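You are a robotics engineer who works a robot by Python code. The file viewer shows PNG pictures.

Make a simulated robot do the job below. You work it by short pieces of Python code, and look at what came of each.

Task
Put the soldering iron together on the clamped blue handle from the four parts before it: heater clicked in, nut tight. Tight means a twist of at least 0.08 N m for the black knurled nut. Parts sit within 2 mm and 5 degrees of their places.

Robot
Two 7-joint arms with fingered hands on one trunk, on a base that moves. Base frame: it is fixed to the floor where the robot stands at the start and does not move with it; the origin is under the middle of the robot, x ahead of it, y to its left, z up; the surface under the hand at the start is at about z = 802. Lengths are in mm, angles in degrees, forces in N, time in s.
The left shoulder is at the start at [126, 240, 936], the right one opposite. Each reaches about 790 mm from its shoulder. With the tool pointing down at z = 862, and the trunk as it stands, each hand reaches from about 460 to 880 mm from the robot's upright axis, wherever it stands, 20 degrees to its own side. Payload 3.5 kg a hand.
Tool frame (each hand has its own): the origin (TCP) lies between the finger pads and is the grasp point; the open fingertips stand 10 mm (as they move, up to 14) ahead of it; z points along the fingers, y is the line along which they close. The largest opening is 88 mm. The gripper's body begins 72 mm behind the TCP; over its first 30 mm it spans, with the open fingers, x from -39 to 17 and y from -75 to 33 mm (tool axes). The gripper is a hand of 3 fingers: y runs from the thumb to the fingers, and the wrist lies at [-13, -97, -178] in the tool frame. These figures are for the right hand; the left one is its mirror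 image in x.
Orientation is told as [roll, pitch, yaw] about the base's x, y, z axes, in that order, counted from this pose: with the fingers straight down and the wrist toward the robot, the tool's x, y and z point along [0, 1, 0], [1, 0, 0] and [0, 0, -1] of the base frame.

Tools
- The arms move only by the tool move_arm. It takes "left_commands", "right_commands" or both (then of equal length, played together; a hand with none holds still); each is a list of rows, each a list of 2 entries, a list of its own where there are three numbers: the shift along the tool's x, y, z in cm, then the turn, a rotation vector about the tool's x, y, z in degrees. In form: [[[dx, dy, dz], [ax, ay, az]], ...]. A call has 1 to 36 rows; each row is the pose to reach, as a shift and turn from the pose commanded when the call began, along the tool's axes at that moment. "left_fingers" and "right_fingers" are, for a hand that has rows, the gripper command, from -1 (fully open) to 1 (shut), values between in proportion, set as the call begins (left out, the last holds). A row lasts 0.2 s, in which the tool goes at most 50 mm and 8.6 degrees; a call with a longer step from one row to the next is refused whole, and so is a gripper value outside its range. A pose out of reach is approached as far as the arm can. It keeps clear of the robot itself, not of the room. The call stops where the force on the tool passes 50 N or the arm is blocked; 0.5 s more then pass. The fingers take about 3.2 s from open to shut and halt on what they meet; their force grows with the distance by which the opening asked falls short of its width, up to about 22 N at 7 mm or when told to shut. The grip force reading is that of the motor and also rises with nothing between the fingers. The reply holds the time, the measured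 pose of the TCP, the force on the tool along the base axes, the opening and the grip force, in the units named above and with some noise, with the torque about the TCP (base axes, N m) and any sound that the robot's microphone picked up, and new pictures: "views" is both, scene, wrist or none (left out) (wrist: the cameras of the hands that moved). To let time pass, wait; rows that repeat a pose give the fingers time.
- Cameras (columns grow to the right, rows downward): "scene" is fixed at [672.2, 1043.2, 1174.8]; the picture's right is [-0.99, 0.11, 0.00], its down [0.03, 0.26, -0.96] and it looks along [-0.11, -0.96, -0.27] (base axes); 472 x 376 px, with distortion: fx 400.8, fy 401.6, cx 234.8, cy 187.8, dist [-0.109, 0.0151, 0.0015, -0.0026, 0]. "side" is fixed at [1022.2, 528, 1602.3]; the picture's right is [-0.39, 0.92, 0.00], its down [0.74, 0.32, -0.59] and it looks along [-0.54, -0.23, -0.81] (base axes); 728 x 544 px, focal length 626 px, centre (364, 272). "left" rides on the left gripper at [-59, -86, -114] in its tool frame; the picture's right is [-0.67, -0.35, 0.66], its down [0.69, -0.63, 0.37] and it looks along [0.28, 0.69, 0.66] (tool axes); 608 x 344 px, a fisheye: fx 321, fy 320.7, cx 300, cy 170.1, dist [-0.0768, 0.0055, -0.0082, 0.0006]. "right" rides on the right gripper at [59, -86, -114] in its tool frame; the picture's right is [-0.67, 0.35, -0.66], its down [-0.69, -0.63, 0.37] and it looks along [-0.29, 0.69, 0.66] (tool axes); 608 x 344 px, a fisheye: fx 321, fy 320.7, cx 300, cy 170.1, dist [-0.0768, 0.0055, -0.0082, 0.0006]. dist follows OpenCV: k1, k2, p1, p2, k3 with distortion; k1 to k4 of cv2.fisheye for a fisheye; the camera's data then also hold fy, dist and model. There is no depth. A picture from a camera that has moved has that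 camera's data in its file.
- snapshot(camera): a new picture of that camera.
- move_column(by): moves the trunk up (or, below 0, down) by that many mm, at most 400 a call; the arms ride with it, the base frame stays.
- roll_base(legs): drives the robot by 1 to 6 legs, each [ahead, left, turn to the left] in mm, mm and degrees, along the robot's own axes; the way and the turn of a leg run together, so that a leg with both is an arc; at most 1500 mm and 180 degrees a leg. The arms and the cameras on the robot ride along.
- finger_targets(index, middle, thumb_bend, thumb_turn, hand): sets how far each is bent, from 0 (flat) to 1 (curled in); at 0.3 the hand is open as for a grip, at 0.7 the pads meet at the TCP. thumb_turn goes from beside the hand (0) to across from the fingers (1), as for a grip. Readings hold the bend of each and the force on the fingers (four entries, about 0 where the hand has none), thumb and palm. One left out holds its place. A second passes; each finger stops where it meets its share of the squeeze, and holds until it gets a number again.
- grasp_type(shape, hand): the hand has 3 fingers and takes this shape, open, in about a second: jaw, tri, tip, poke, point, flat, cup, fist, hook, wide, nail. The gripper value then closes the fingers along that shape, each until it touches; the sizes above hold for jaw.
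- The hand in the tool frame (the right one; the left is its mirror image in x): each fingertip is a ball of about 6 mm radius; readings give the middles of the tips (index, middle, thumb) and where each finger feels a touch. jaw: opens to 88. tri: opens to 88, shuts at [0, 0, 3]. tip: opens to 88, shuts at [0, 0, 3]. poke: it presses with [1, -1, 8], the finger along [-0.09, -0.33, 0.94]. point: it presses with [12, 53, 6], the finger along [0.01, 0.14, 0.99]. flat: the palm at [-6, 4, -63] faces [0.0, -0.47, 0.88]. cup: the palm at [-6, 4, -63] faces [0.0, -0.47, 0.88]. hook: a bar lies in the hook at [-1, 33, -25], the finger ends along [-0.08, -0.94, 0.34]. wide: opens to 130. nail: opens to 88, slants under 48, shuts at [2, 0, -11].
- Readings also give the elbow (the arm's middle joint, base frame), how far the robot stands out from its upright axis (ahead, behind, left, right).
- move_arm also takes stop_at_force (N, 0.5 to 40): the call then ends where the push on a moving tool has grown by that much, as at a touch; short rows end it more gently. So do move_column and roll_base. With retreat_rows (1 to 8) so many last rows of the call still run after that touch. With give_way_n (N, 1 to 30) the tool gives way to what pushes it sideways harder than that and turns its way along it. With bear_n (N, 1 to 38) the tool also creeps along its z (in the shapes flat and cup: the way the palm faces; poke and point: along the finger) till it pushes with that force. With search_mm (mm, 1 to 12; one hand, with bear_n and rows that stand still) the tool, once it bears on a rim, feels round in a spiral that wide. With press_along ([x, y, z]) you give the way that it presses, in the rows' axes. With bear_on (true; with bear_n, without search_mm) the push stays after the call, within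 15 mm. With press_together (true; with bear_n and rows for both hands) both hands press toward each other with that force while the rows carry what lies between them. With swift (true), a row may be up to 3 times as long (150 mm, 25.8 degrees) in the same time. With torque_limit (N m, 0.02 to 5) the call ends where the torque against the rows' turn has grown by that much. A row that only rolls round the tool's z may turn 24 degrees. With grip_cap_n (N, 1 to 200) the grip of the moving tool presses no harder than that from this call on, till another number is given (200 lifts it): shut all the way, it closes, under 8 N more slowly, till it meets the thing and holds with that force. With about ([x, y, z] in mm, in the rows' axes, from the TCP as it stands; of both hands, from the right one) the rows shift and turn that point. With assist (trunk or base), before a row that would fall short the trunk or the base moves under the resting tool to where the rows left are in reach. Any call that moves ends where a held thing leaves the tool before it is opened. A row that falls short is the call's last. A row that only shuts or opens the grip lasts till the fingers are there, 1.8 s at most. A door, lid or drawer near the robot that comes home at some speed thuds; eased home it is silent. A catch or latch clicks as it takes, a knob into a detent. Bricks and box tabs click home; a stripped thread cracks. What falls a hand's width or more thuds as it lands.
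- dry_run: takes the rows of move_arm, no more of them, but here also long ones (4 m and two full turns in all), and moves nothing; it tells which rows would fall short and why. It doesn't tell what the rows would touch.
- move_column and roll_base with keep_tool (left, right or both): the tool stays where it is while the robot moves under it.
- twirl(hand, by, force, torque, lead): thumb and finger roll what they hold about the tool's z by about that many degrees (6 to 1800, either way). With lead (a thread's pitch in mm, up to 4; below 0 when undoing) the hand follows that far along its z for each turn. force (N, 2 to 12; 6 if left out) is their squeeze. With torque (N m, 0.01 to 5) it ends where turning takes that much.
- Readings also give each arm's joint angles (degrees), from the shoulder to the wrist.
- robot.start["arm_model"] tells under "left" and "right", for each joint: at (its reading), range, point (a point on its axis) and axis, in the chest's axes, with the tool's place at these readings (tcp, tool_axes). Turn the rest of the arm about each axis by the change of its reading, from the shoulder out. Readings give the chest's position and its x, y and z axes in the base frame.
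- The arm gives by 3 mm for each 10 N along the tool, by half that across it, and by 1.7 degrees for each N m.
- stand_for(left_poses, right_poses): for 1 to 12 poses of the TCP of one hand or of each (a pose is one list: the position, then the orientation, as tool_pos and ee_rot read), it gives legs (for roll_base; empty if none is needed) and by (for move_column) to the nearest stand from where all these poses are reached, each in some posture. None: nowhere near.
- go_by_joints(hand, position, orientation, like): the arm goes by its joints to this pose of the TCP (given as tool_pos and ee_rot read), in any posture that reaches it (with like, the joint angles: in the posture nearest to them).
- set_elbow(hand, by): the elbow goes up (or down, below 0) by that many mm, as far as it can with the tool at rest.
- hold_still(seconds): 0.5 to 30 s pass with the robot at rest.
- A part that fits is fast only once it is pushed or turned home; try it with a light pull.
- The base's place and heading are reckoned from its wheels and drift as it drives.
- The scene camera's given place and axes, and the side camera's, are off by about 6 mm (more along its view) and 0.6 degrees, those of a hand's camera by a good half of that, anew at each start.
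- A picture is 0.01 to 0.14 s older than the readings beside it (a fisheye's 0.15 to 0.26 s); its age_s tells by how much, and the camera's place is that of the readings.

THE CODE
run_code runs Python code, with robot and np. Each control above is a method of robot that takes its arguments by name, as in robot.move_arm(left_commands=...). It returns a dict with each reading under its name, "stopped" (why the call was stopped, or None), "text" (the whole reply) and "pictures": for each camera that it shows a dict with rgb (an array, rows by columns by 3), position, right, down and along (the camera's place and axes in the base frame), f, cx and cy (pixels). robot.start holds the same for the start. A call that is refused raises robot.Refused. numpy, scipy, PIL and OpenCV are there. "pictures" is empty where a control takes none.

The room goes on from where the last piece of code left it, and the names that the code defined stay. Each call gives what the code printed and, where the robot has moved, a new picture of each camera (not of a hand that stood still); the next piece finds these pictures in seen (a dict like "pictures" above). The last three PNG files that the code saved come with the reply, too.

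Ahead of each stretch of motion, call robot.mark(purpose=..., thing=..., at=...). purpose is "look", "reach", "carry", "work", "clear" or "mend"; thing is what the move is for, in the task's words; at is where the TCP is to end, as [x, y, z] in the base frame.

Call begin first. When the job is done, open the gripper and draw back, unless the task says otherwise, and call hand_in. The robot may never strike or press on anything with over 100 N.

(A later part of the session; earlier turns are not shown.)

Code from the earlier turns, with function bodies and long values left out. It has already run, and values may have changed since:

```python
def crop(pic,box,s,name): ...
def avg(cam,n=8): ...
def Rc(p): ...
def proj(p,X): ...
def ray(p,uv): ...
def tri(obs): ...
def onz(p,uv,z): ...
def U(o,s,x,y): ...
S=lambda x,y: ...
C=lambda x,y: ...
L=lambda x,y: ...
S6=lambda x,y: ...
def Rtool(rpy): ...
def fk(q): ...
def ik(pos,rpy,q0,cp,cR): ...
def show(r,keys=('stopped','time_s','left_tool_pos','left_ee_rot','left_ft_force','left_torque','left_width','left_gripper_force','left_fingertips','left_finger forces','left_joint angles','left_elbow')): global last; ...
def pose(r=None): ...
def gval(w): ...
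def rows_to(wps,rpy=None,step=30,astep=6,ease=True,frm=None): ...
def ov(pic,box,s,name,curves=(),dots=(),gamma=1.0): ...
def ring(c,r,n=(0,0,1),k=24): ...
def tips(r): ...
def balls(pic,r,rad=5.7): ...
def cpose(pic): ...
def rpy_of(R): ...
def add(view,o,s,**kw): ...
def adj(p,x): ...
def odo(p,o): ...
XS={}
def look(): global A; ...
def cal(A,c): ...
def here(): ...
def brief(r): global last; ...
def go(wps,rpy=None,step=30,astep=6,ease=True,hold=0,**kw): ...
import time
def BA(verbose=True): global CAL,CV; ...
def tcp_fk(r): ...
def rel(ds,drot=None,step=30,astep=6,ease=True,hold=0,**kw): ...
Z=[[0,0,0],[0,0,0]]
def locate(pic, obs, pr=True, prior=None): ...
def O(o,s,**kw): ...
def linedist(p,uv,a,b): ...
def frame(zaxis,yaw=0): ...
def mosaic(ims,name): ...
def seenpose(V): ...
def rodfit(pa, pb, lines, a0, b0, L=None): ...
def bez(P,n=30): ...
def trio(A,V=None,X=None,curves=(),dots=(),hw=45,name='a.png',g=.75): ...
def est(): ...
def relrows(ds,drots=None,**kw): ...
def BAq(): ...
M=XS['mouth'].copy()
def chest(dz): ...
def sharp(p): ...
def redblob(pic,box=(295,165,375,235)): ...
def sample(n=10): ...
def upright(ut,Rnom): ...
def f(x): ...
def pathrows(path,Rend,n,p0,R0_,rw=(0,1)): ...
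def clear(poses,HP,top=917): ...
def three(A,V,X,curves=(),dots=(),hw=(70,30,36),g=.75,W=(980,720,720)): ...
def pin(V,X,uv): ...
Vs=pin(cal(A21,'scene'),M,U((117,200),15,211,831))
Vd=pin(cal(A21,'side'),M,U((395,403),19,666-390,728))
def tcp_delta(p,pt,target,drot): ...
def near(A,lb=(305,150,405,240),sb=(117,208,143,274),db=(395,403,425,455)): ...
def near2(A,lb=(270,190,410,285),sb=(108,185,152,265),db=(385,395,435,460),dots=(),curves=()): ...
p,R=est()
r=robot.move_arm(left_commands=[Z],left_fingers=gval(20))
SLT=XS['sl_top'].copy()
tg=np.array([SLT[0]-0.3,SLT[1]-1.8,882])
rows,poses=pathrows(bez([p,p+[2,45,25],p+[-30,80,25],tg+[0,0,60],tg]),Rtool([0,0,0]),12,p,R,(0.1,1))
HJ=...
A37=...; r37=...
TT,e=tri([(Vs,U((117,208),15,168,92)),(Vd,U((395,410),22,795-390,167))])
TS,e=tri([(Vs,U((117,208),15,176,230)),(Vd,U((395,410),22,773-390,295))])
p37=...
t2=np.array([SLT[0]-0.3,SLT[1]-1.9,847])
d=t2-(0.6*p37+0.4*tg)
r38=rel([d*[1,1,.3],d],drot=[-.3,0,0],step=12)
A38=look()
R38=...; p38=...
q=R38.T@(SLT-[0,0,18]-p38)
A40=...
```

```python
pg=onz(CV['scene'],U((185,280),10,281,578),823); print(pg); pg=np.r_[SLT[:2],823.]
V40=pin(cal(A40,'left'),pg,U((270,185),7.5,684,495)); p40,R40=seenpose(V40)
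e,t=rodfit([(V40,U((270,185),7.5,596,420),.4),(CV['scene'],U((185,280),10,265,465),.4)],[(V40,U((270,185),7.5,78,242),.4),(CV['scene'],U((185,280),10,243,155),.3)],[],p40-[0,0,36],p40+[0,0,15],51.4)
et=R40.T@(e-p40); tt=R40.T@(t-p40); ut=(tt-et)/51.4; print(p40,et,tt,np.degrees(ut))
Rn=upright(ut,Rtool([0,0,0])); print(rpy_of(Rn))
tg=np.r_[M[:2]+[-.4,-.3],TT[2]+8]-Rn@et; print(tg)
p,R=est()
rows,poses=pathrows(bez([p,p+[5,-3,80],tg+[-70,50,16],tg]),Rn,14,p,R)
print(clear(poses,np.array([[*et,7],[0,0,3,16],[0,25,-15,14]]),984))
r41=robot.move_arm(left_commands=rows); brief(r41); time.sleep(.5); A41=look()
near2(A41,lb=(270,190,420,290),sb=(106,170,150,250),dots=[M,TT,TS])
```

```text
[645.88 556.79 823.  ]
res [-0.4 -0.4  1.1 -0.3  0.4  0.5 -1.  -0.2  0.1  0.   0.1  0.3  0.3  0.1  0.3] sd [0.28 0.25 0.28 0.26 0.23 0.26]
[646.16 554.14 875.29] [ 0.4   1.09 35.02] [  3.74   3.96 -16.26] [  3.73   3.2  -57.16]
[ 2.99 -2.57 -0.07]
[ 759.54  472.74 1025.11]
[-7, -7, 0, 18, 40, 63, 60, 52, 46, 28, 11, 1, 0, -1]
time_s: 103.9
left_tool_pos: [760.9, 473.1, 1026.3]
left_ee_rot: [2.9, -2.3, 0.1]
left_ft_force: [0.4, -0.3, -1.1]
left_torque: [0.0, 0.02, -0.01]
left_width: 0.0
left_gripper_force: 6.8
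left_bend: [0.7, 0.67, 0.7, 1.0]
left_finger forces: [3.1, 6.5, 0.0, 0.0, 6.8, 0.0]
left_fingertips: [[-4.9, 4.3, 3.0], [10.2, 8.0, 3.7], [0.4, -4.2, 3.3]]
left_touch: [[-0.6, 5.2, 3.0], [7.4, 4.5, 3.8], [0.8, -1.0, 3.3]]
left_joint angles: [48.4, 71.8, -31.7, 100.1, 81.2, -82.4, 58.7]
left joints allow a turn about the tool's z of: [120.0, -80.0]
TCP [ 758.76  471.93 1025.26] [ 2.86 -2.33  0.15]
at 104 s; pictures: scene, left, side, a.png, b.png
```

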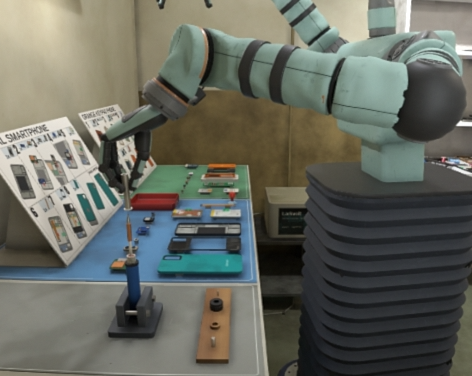

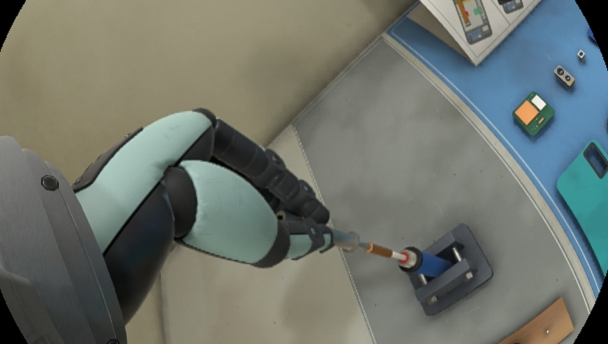

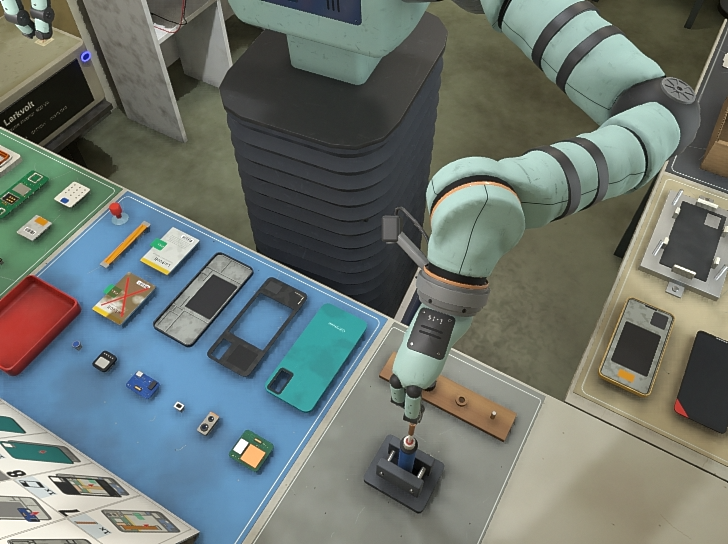

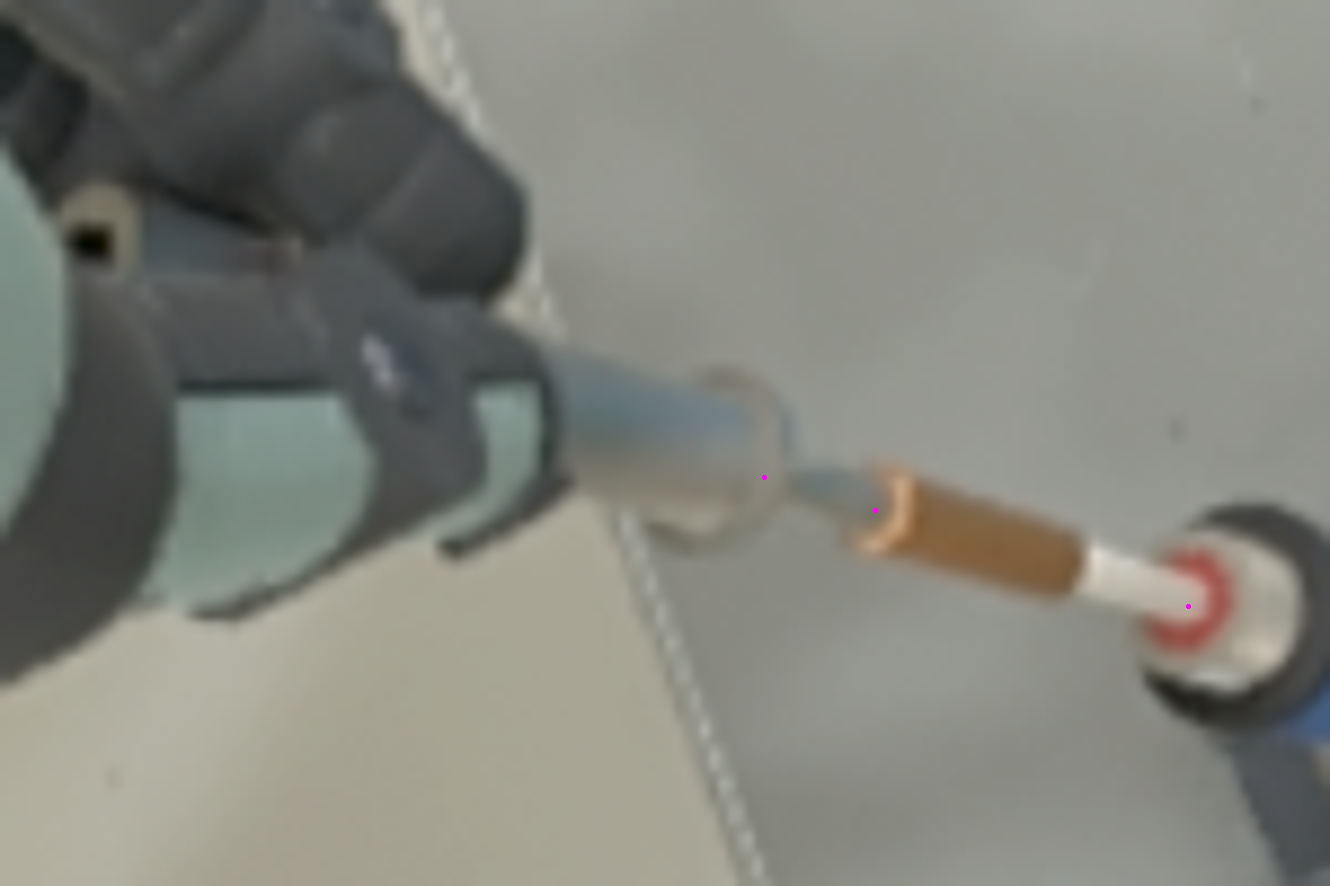

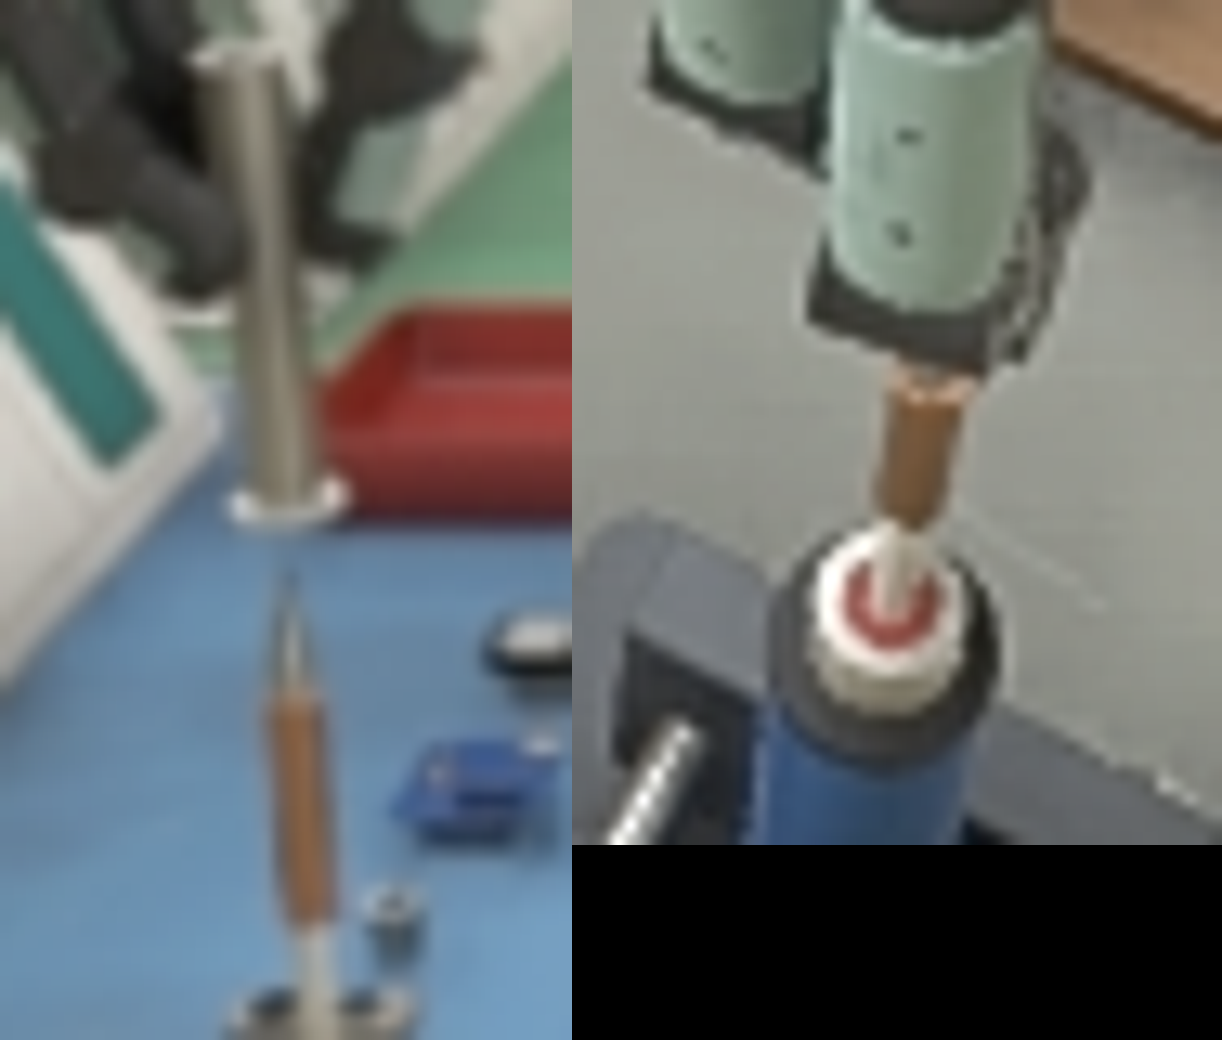

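```python
o=(270,190); sc=1330/150; so=(106,170)
V41,p41,R41=locate(A41['left'],[(TS,U(o,sc,882,506)),(M,U(o,sc,1187,600))],prior=(np.array(r41['left_tool_pos']),.9))
e,t=rodfit([(V41,U(o,sc,708,458),.4),(Vs,U(so,13,290,501),.3)],[(V41,U(o,sc,88,243),.4),(Vs,U(so,13,238,58),.4)],[(Vs,U(so,13,274,380),.3),(Vs,U(so,13,245,120),.4)],TT+[0,0,8],TT+[0,0,60],51.4)
u=(t-e)/51.4; print(e-TS,t-TS,np.degrees(u[:2])); print(R41.T@(e-p41),R41.T@(t-p41))
dr=np.degrees(np.cross(u,[0,0,1])); d=tcp_delta(p41,e,TS+[0,0,5],dr); print(dr,d)
if np.linalg.norm((e-TS)[:2])<4:
    r42=relrows([d*[.5,.5,.1],d*[1,1,.25],d*[1,1,.5],d*[1,1,.78],d],[dr*.5]+[dr]*4); time.sleep(.5); A42=look()
    near2(A42,lb=(270,190,420,290),sb=(106,180,150,260))
```

```text
seen TCP [ 758.7   472.36 1025.37] [ 2.85 -2.27  0.16] res [-0.2 -0.1  0.5  0.3 -0.9 -0.3 -0.4]
res [-0.5 -0.6  0.4  1.1 -0.1 -0.1 -0.1  0.   0.8 -0.  -0.  -0.  -0.   0.1  0.1 -0.1 -0.1] sd [0.21 0.25 0.24 0.25 0.25 0.24]
[-1.14 -0.28 22.04] [ 0.81  1.09 73.36] [2.17 1.53]
[ 0.54  0.89 35.44] [  4.46   4.87 -15.64]
[ 1.53 -2.17  0.  ] [ -0.2   -0.66 -17.22]
time_s: 105.2
left_tool_pos: [759.5, 471.5, 1006.7]
left_ee_rot: [4.4, -5.0, 0.1]
left_ft_force: [-0.1, -0.5, 0.6]
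left_torque: [0.03, 0.01, 0.01]
left_width: 0.0
left_gripper_force: 6.9
left_bend: [0.7, 0.69, 0.7, 1.0]
left_finger forces: [2.4, 7.0, 0.1, 0.0, 7.4, 0.0]
left_fingertips: [[-4.9, 4.3, 3.0], [9.6, 6.4, 3.4], [0.4, -4.2, 3.3]]
left_touch: [[0.3, 4.2, 2.6], [7.0, 5.1, 3.4], [2.6, -1.2, 3.3]]
left_joint angles: [45.4, 71.1, -31.9, 102.3, 74.6, -79.2, 60.0]
left joints allow a turn about the tool's z of: [130.0, -80.0]
TCP [ 760.14  469.85 1008.88] [ 4.39 -4.79 -0.05]
at 105 s; pictures: scene, left, side, a.png, b.png
```

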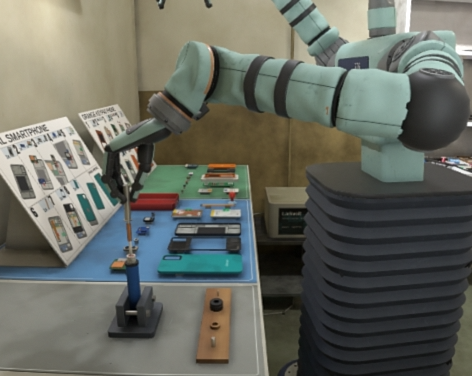

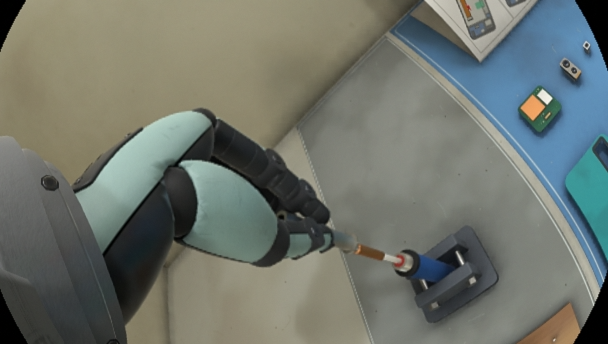

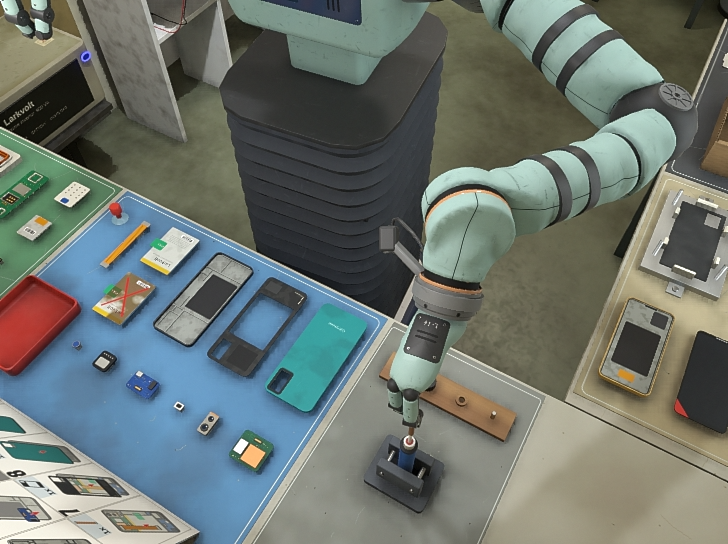

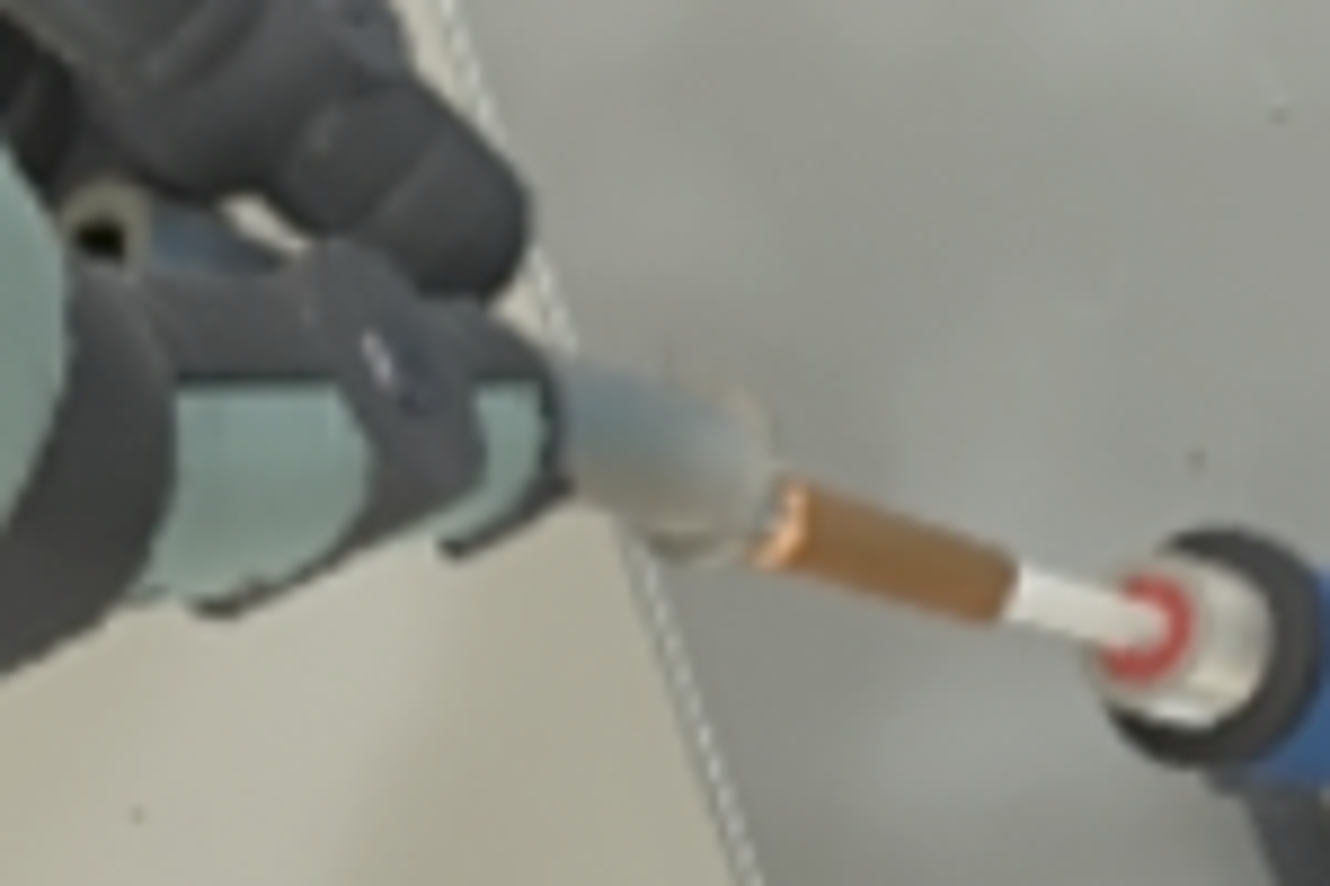

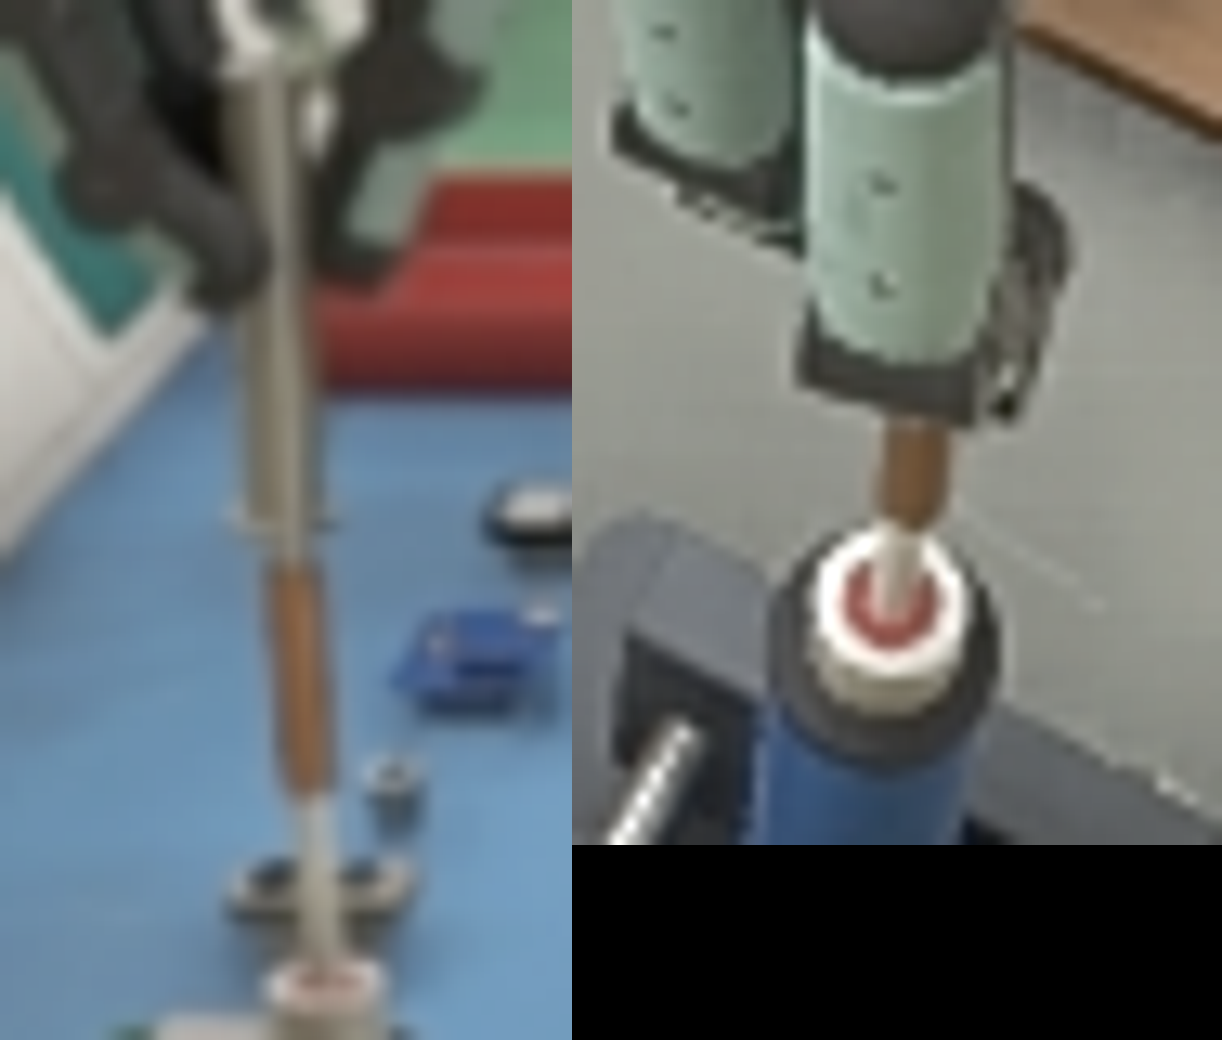

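```python
c=np.array([-0.7,1.0,0])
r43=relrows([c+[0,0,-z] for z in (0.5,1.5,2.5,3.3,4.1,4.9,5.7,6.5,7.5)],stop_at_force=2.5); time.sleep(.4); A43=look(); print(tcp_fk(r43)-tcp_fk(r42))
near2(A43,lb=(270,190,420,290),sb=(106,180,150,260))
```

```text
time_s: 107.5
left_tool_pos: [760.3, 472.0, 1000.0]
left_ee_rot: [4.4, -4.8, 0.0]
left_ft_force: [0.0, -0.7, -0.9]
left_torque: [-0.01, -0.02, 0.01]
left_width: 0.0
left_gripper_force: 6.8
left_bend: [0.7, 0.69, 0.7, 1.0]
left_finger forces: [2.5, 7.0, 0.1, 0.1, 7.3, 0.0]
left_fingertips: [[-4.9, 4.3, 3.0], [9.6, 6.4, 3.4], [0.4, -4.2, 3.3]]
left_touch: [[-0.7, 4.8, 3.6], [6.2, 4.9, 4.2], [2.2, -0.3, 2.8]]
left_joint angles: [44.4, 70.9, -32.0, 102.1, 73.5, -78.1, 59.6]
left joints allow a turn about the tool's z of: [130.0, -80.0]
TCP [759.72 471.5  998.6 ] [ 4.4  -4.79 -0.03]
[-0.62  2.19 -8.2 ]
at 108 s; pictures: scene, left, side, a.png, b.png
```

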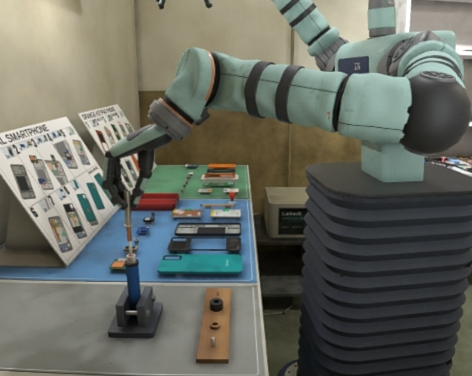

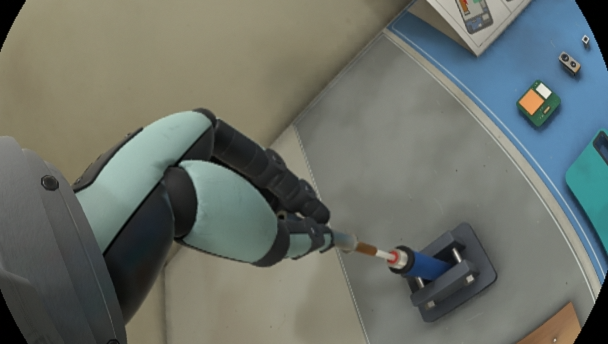

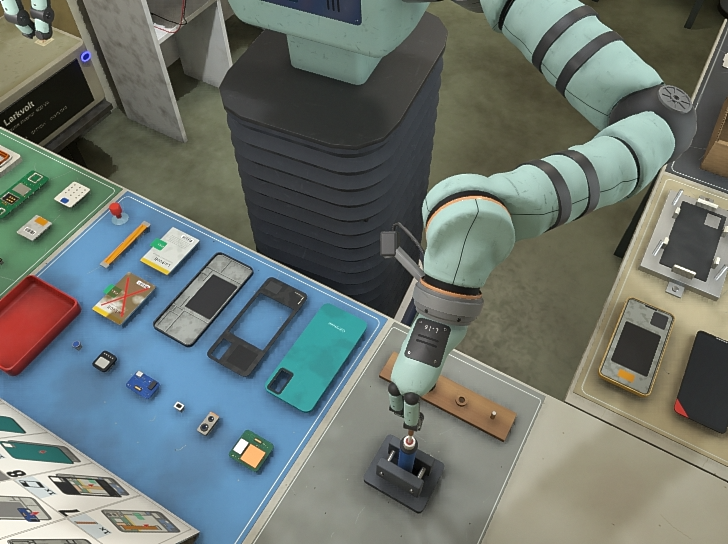

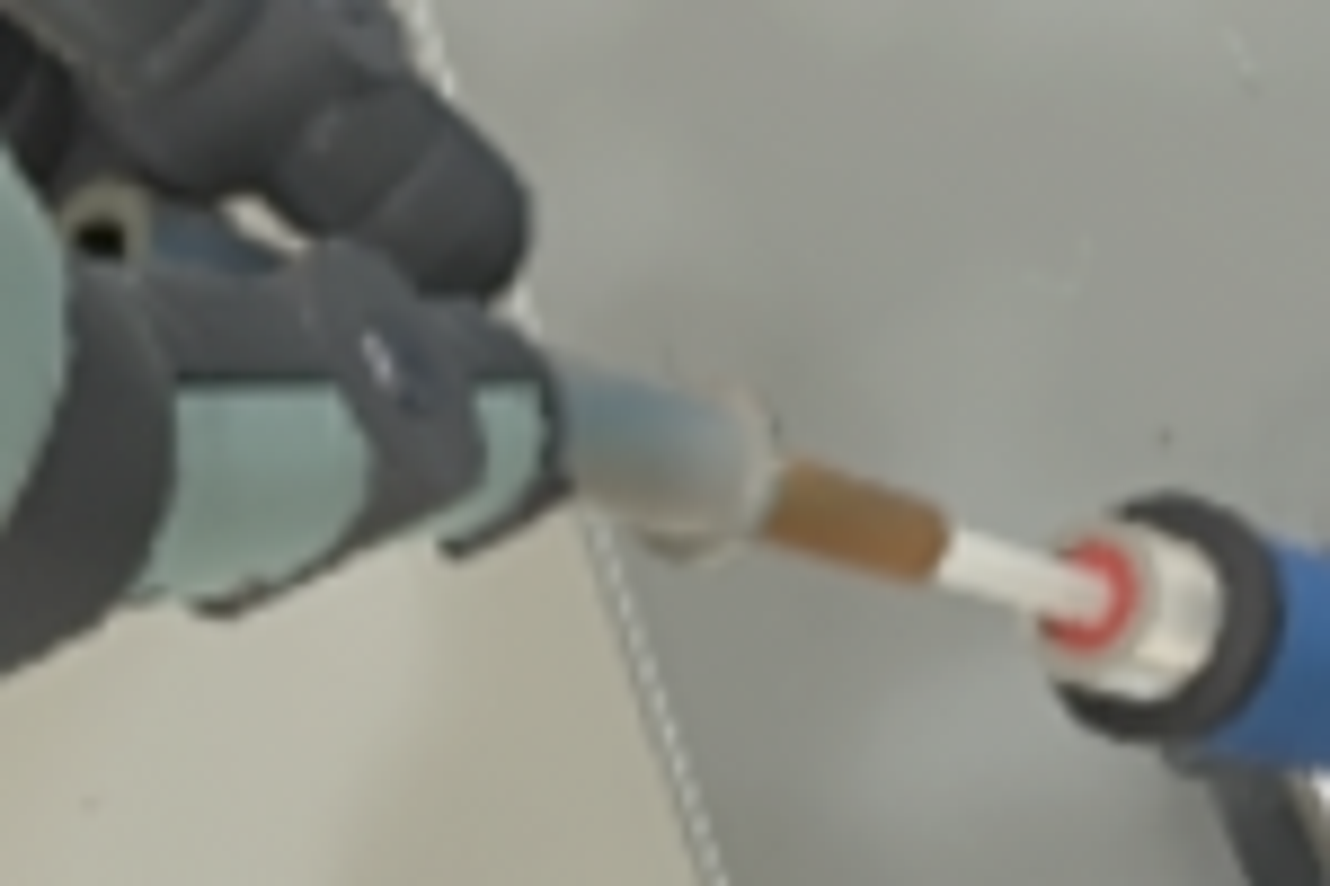

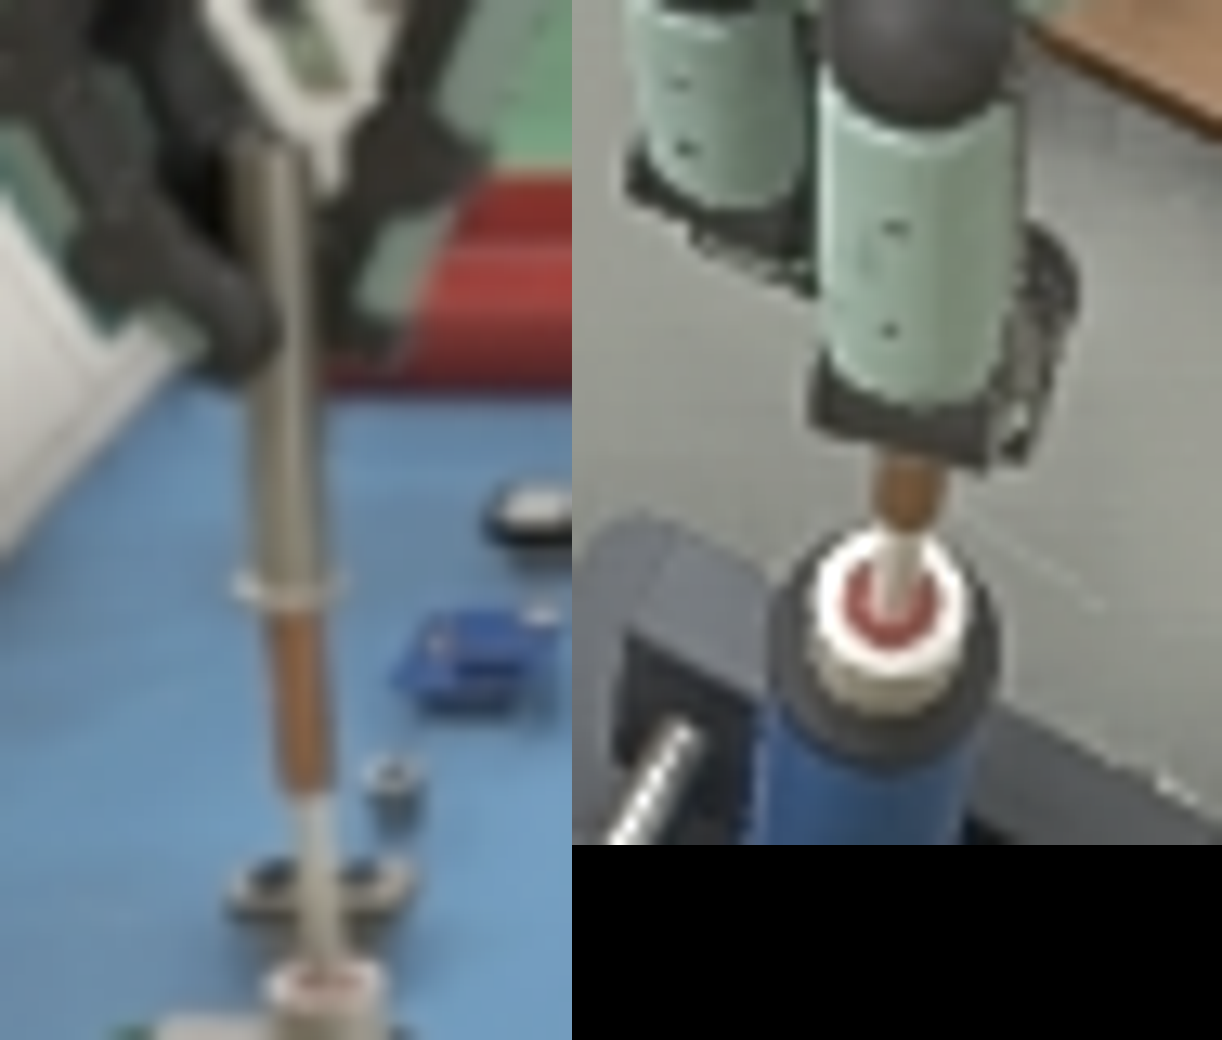

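```python
c=np.array([0.0,-0.1,0])
r44=relrows([c+[0,0,-z] for z in (2,5,9,13.5,18,22.5,27,31.5,35.5,39,42,44,45.5,46.7,47.7,48.7,49.5)],stop_at_force=4); time.sleep(.4); A44=look(); print(tcp_fk(r44)-tcp_fk(r43))
near2(A44,lb=(250,180,400,280),sb=(106,195,150,275))
```

```text
time_s: 111.3
left_tool_pos: [759.3, 473.0, 951.4]
left_ee_rot: [4.5, -5.0, -0.1]
left_ft_force: [0.5, 0.2, 3.3]
left_torque: [-0.02, -0.03, 0.02]
left_width: 0.0
left_gripper_force: 7.3
left_bend: [0.7, 0.68, 0.7, 1.0]
left_finger forces: [2.6, 7.8, 0.0, 0.1, 7.4, 0.1]
left_fingertips: [[-4.9, 4.3, 3.0], [9.6, 6.4, 3.4], [0.4, -4.2, 3.3]]
left_touch: [[-0.8, 3.6, 3.4], [7.3, 4.7, 3.7], [2.8, -1.3, 2.8]]
left_joint angles: [40.1, 67.7, -33.3, 100.3, 66.2, -72.6, 58.6]
left joints allow a turn about the tool's z of: [130.0, -80.0]
TCP [757.78 472.96 951.78] [ 4.25 -4.77  0.07]
[  0.3    0.35 -47.48]
at 111 s; pictures: scene, left, side, a.png, b.png
```

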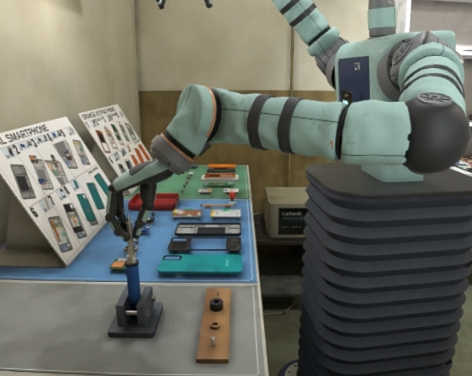

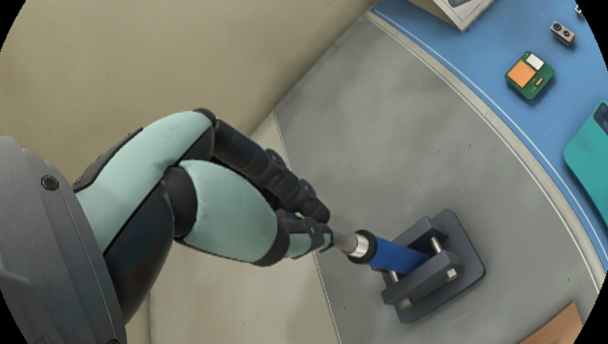

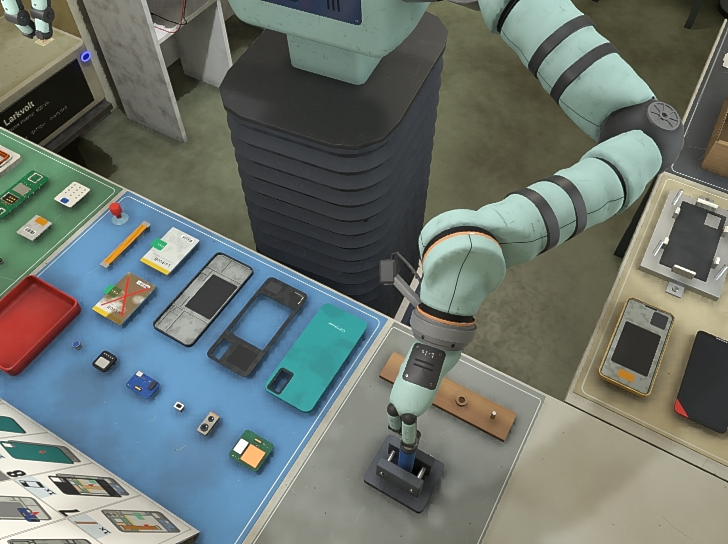

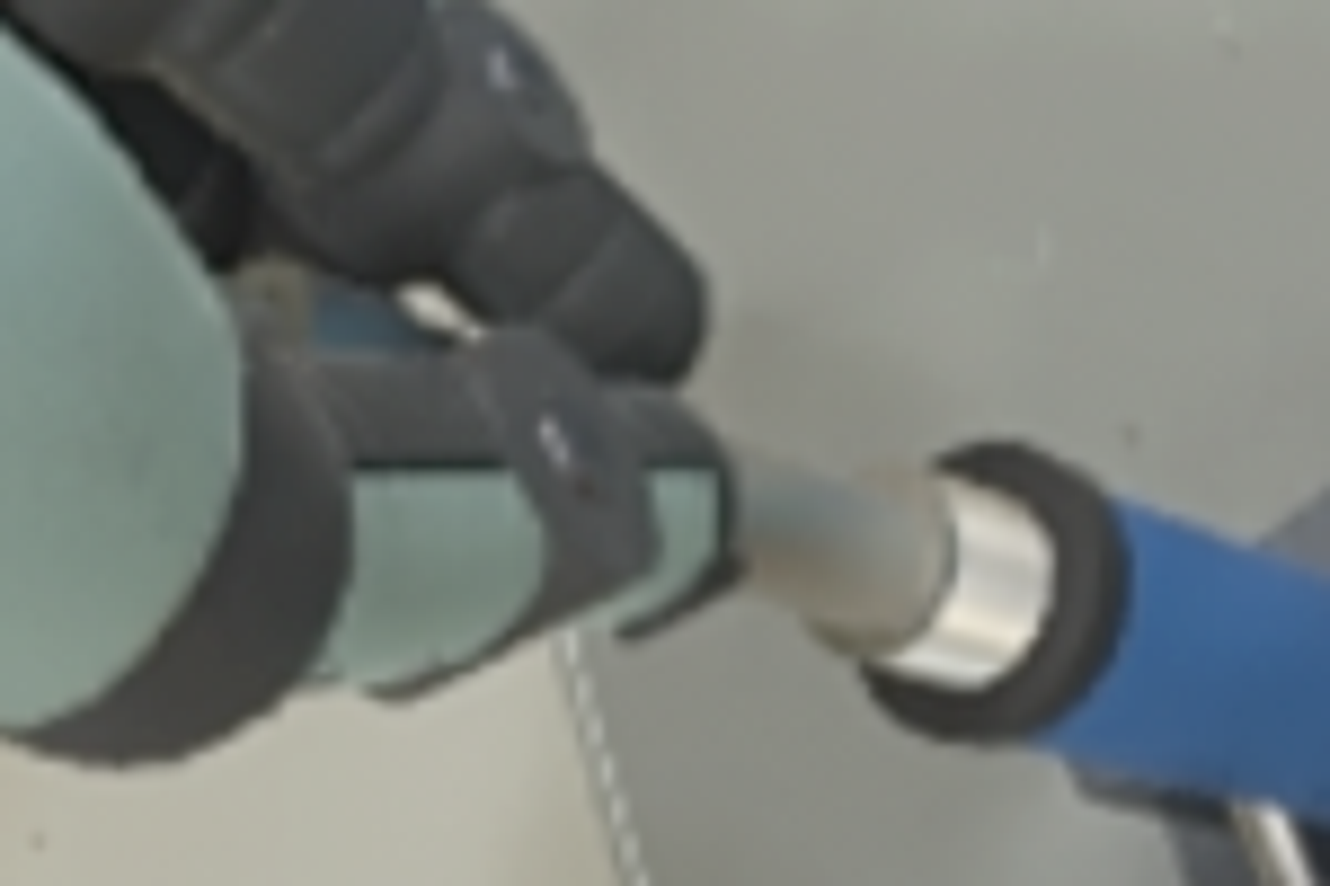

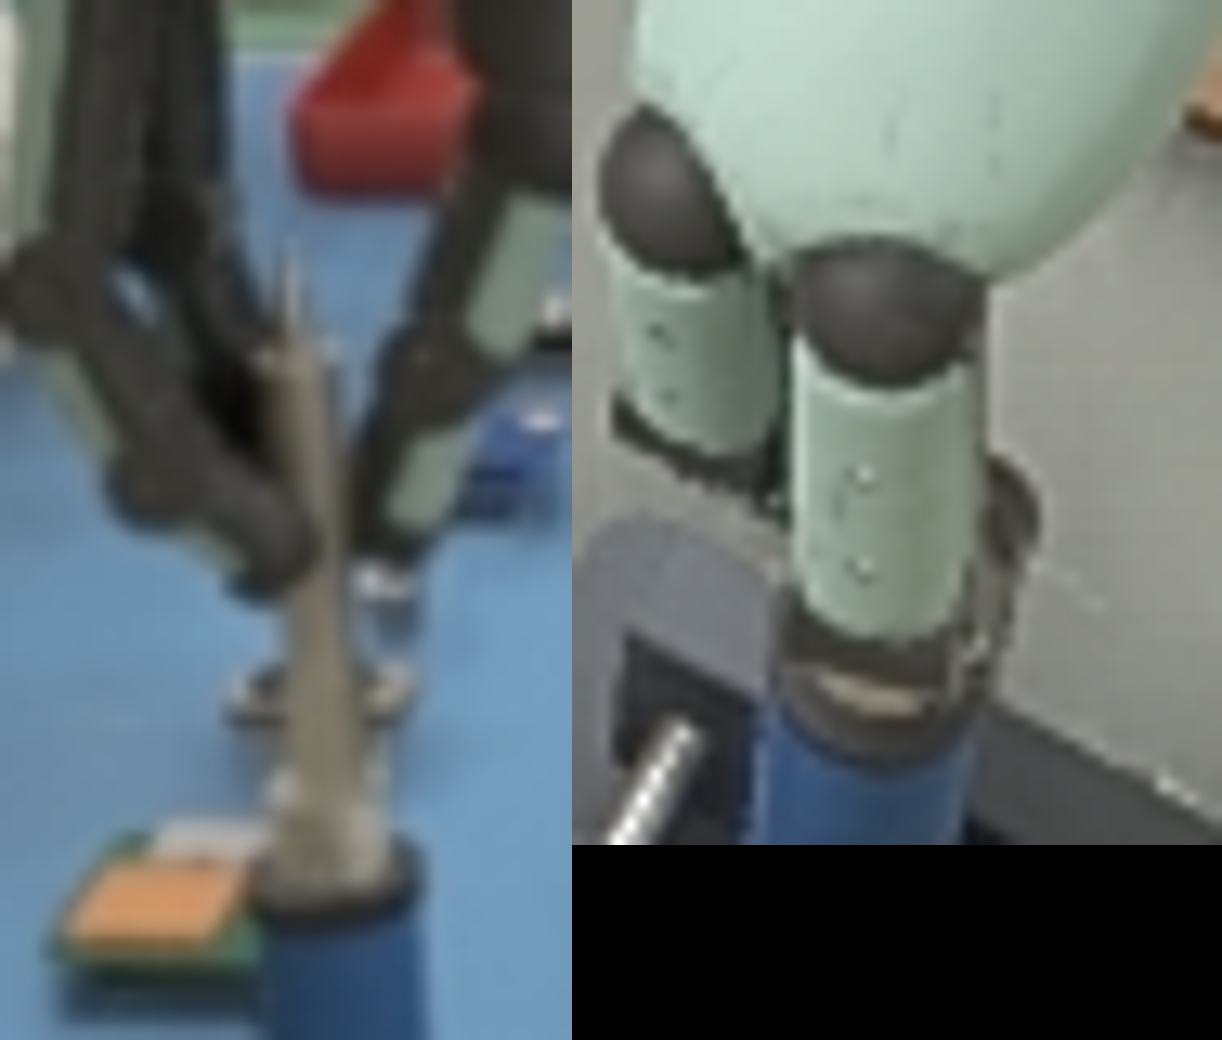

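```python
ims=[]
for A_,p_,R_ in ((A41,p41,R41),(A38,p38,R38)):
    V=cal(A_,'scene'); u_,w_=proj(V,p_+R_@[0,-5,-45])[0].astype(int)
    pl=lambda x:[p_+R_@[x,y,-63+0.534*(y-4)] for y in range(-20,21,4)]
    ims.append(ov(V,(u_-35,w_-35,u_+35,w_+38),10,None,curves=[pl(2)],dots=pl(18),gamma=.6))
mosaic(ims,'a.png')
NT=XS['nut_top'].copy(); print(NT)
ov(CV['L8'],(400,172,460,232),14,'b.png',curves=[ring(NT,5.3),ring(NT,11.7),ring(NT-[0,0,14],11.7)],gamma=.6)
```

```text
[635.43 461.28 822.74]
at 111 s; pictures: a.png, b.png
```

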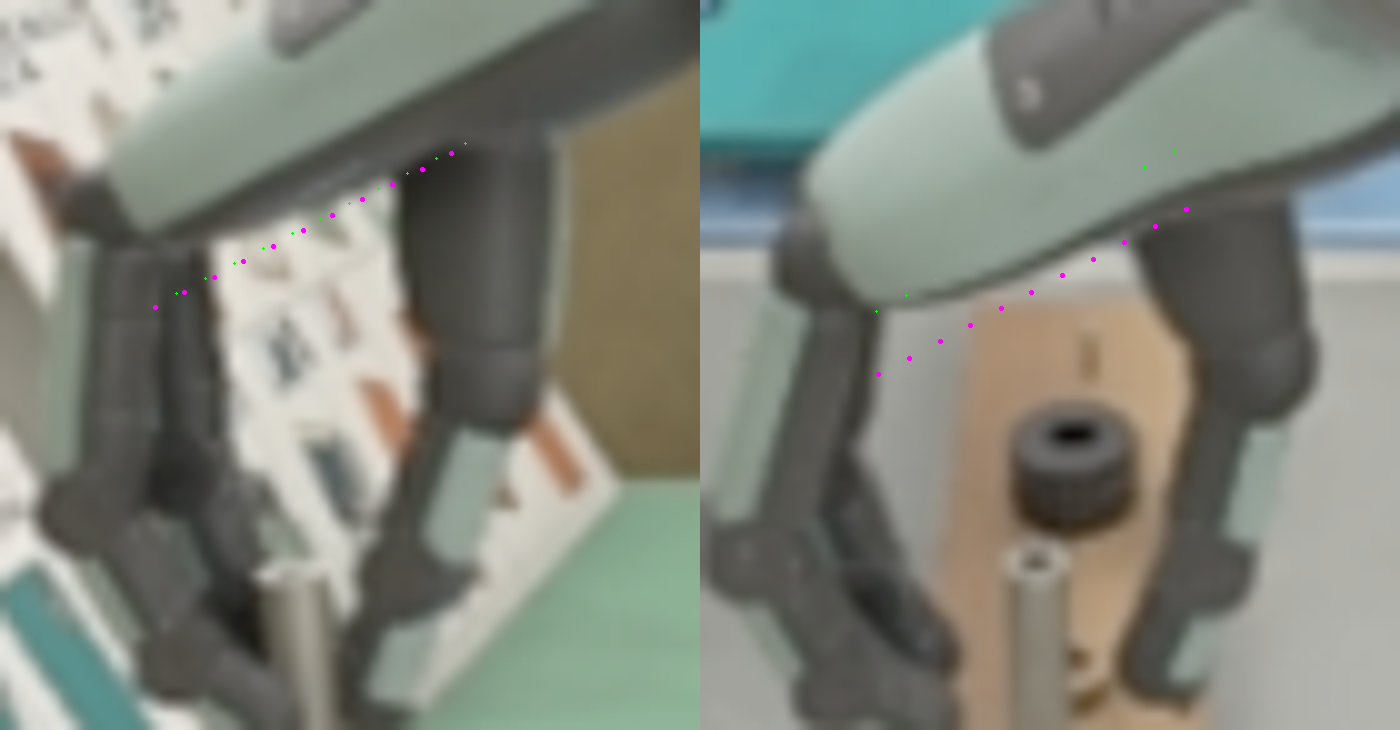

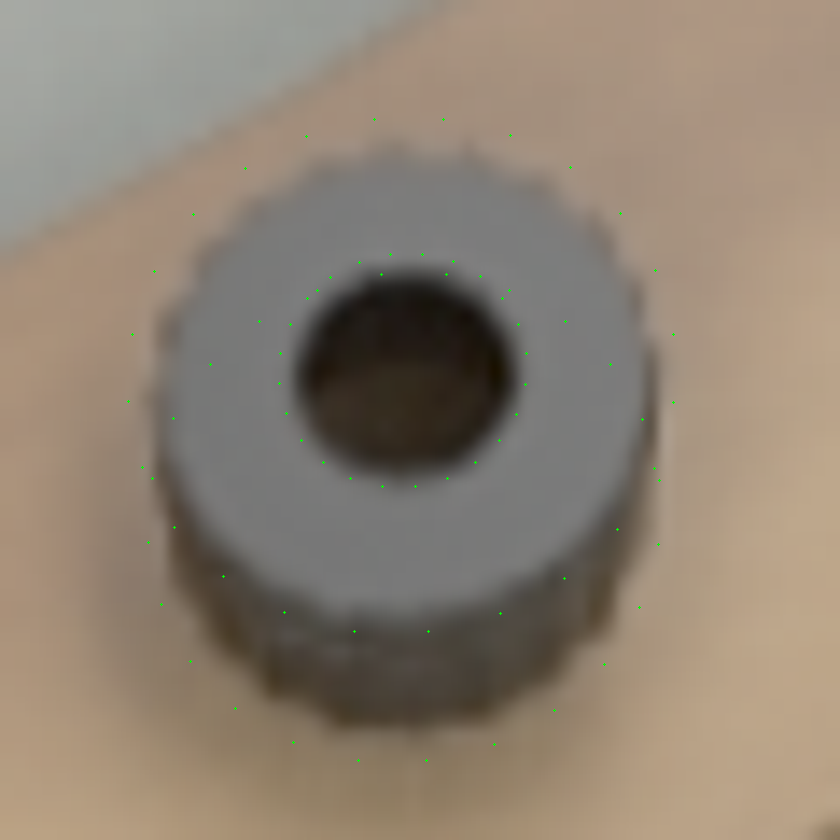

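```python
robot.mark(purpose='clear',thing='steel sleeve',at=[755,445,975])
r=robot.move_arm(left_commands=[Z],left_fingers=gval(33)); brief(r)
p,R=est(); Rn=Rtool([0,3,0]); ct=np.array([1.8,0.3,2.8])
t2=NT-[0,0,5.2]-Rn@ct; tg=t2+[0,0,28]; print(t2)
rows,poses=pathrows(bez([p,p+[2,-40,28],p+[-35,-55,30],tg+[0,-5,80],tg]),Rn,13,p,R,(0.1,1))
HJ2=HJ.copy(); HJ2[-3:,1]=[21,21,-21]
print(clear(poses,HJ2,984))
if r['left_width']>22:
    robot.mark(purpose='reach',thing='black knurled nut',at=t2.round().tolist())
    r45=robot.move_arm(left_commands=rows); brief(r45); time.sleep(.4); A45=look()
    ov(cal(A45,'left'),(210,110,520,344),4.2,'a.png',dots=[XS[k] for k in XS],gamma=.8)
    mosaic([ov(cal(A45,'scene'),(117,208,143,274),15,None),ov(cal(A45,'side'),(395,410,425,455),22,None)],'b.png')
    u_,w_=proj(cal(A45,'left'),M+[0,0,25])[0].astype(int); print(u_,w_)
    ov(cal(A45,'left'),(u_-55,w_-45,u_+55,w_+45),10,'c.png',gamma=.8)
```

```text
time_s: 112.8
left_tool_pos: [758.5, 473.3, 951.1]
left_ee_rot: [4.5, -5.0, -0.1]
left_ft_force: [0.0, 0.2, 0.4]
left_mean force: [0.11, 0.25, 0.89]
left_torque: [-0.01, -0.01, 0.01]
left_width: 31.1
left_gripper_force: 0.0
left_bend: [0.56, 0.55, 0.56, 1.0]
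left_finger forces: [0.0, 0.0, 0.0, 0.0, 0.0, 0.0]
left_fingertips: [[-5.0, 22.1, 3.2], [9.1, 22.6, 3.8], [-0.2, -24.3, 2.9]]
left_joint angles: [40.0, 67.7, -33.3, 100.3, 66.1, -72.4, 58.6]
left joints allow a turn about the tool's z of: [130.0, -80.0]
[635.27 459.48 820.36]
[0, 0, 3, 11, 21, 31, 43, 54, 43, 33, 30, 30, 31]
time_s: 115.8
left_tool_pos: [636.1, 459.4, 846.5]
left_ee_rot: [0.5, 3.1, -0.2]
left_ft_force: [0.4, -0.2, -0.3]
left_torque: [-0.01, -0.01, 0.02]
left_width: 30.8
left_gripper_force: 0.0
left_bend: [0.56, 0.55, 0.56, 1.0]
left_finger forces: [0.1, 0.1, 0.0, 0.0, 0.1, 0.0]
left_fingertips: [[-5.0, 22.1, 3.2], [9.1, 22.6, 3.8], [-0.2, -24.3, 2.9]]
left_joint angles: [19.0, 72.7, -34.1, 114.9, 57.4, -64.4, 67.4]
left joints allow a turn about the tool's z of: [270.0, -70.0]
TCP [635.8  459.75 845.71] [ 0.39  3.18 -0.3 ]
125 56
at 116 s; pictures: scene, left, side, a.png, b.png, c.png
```

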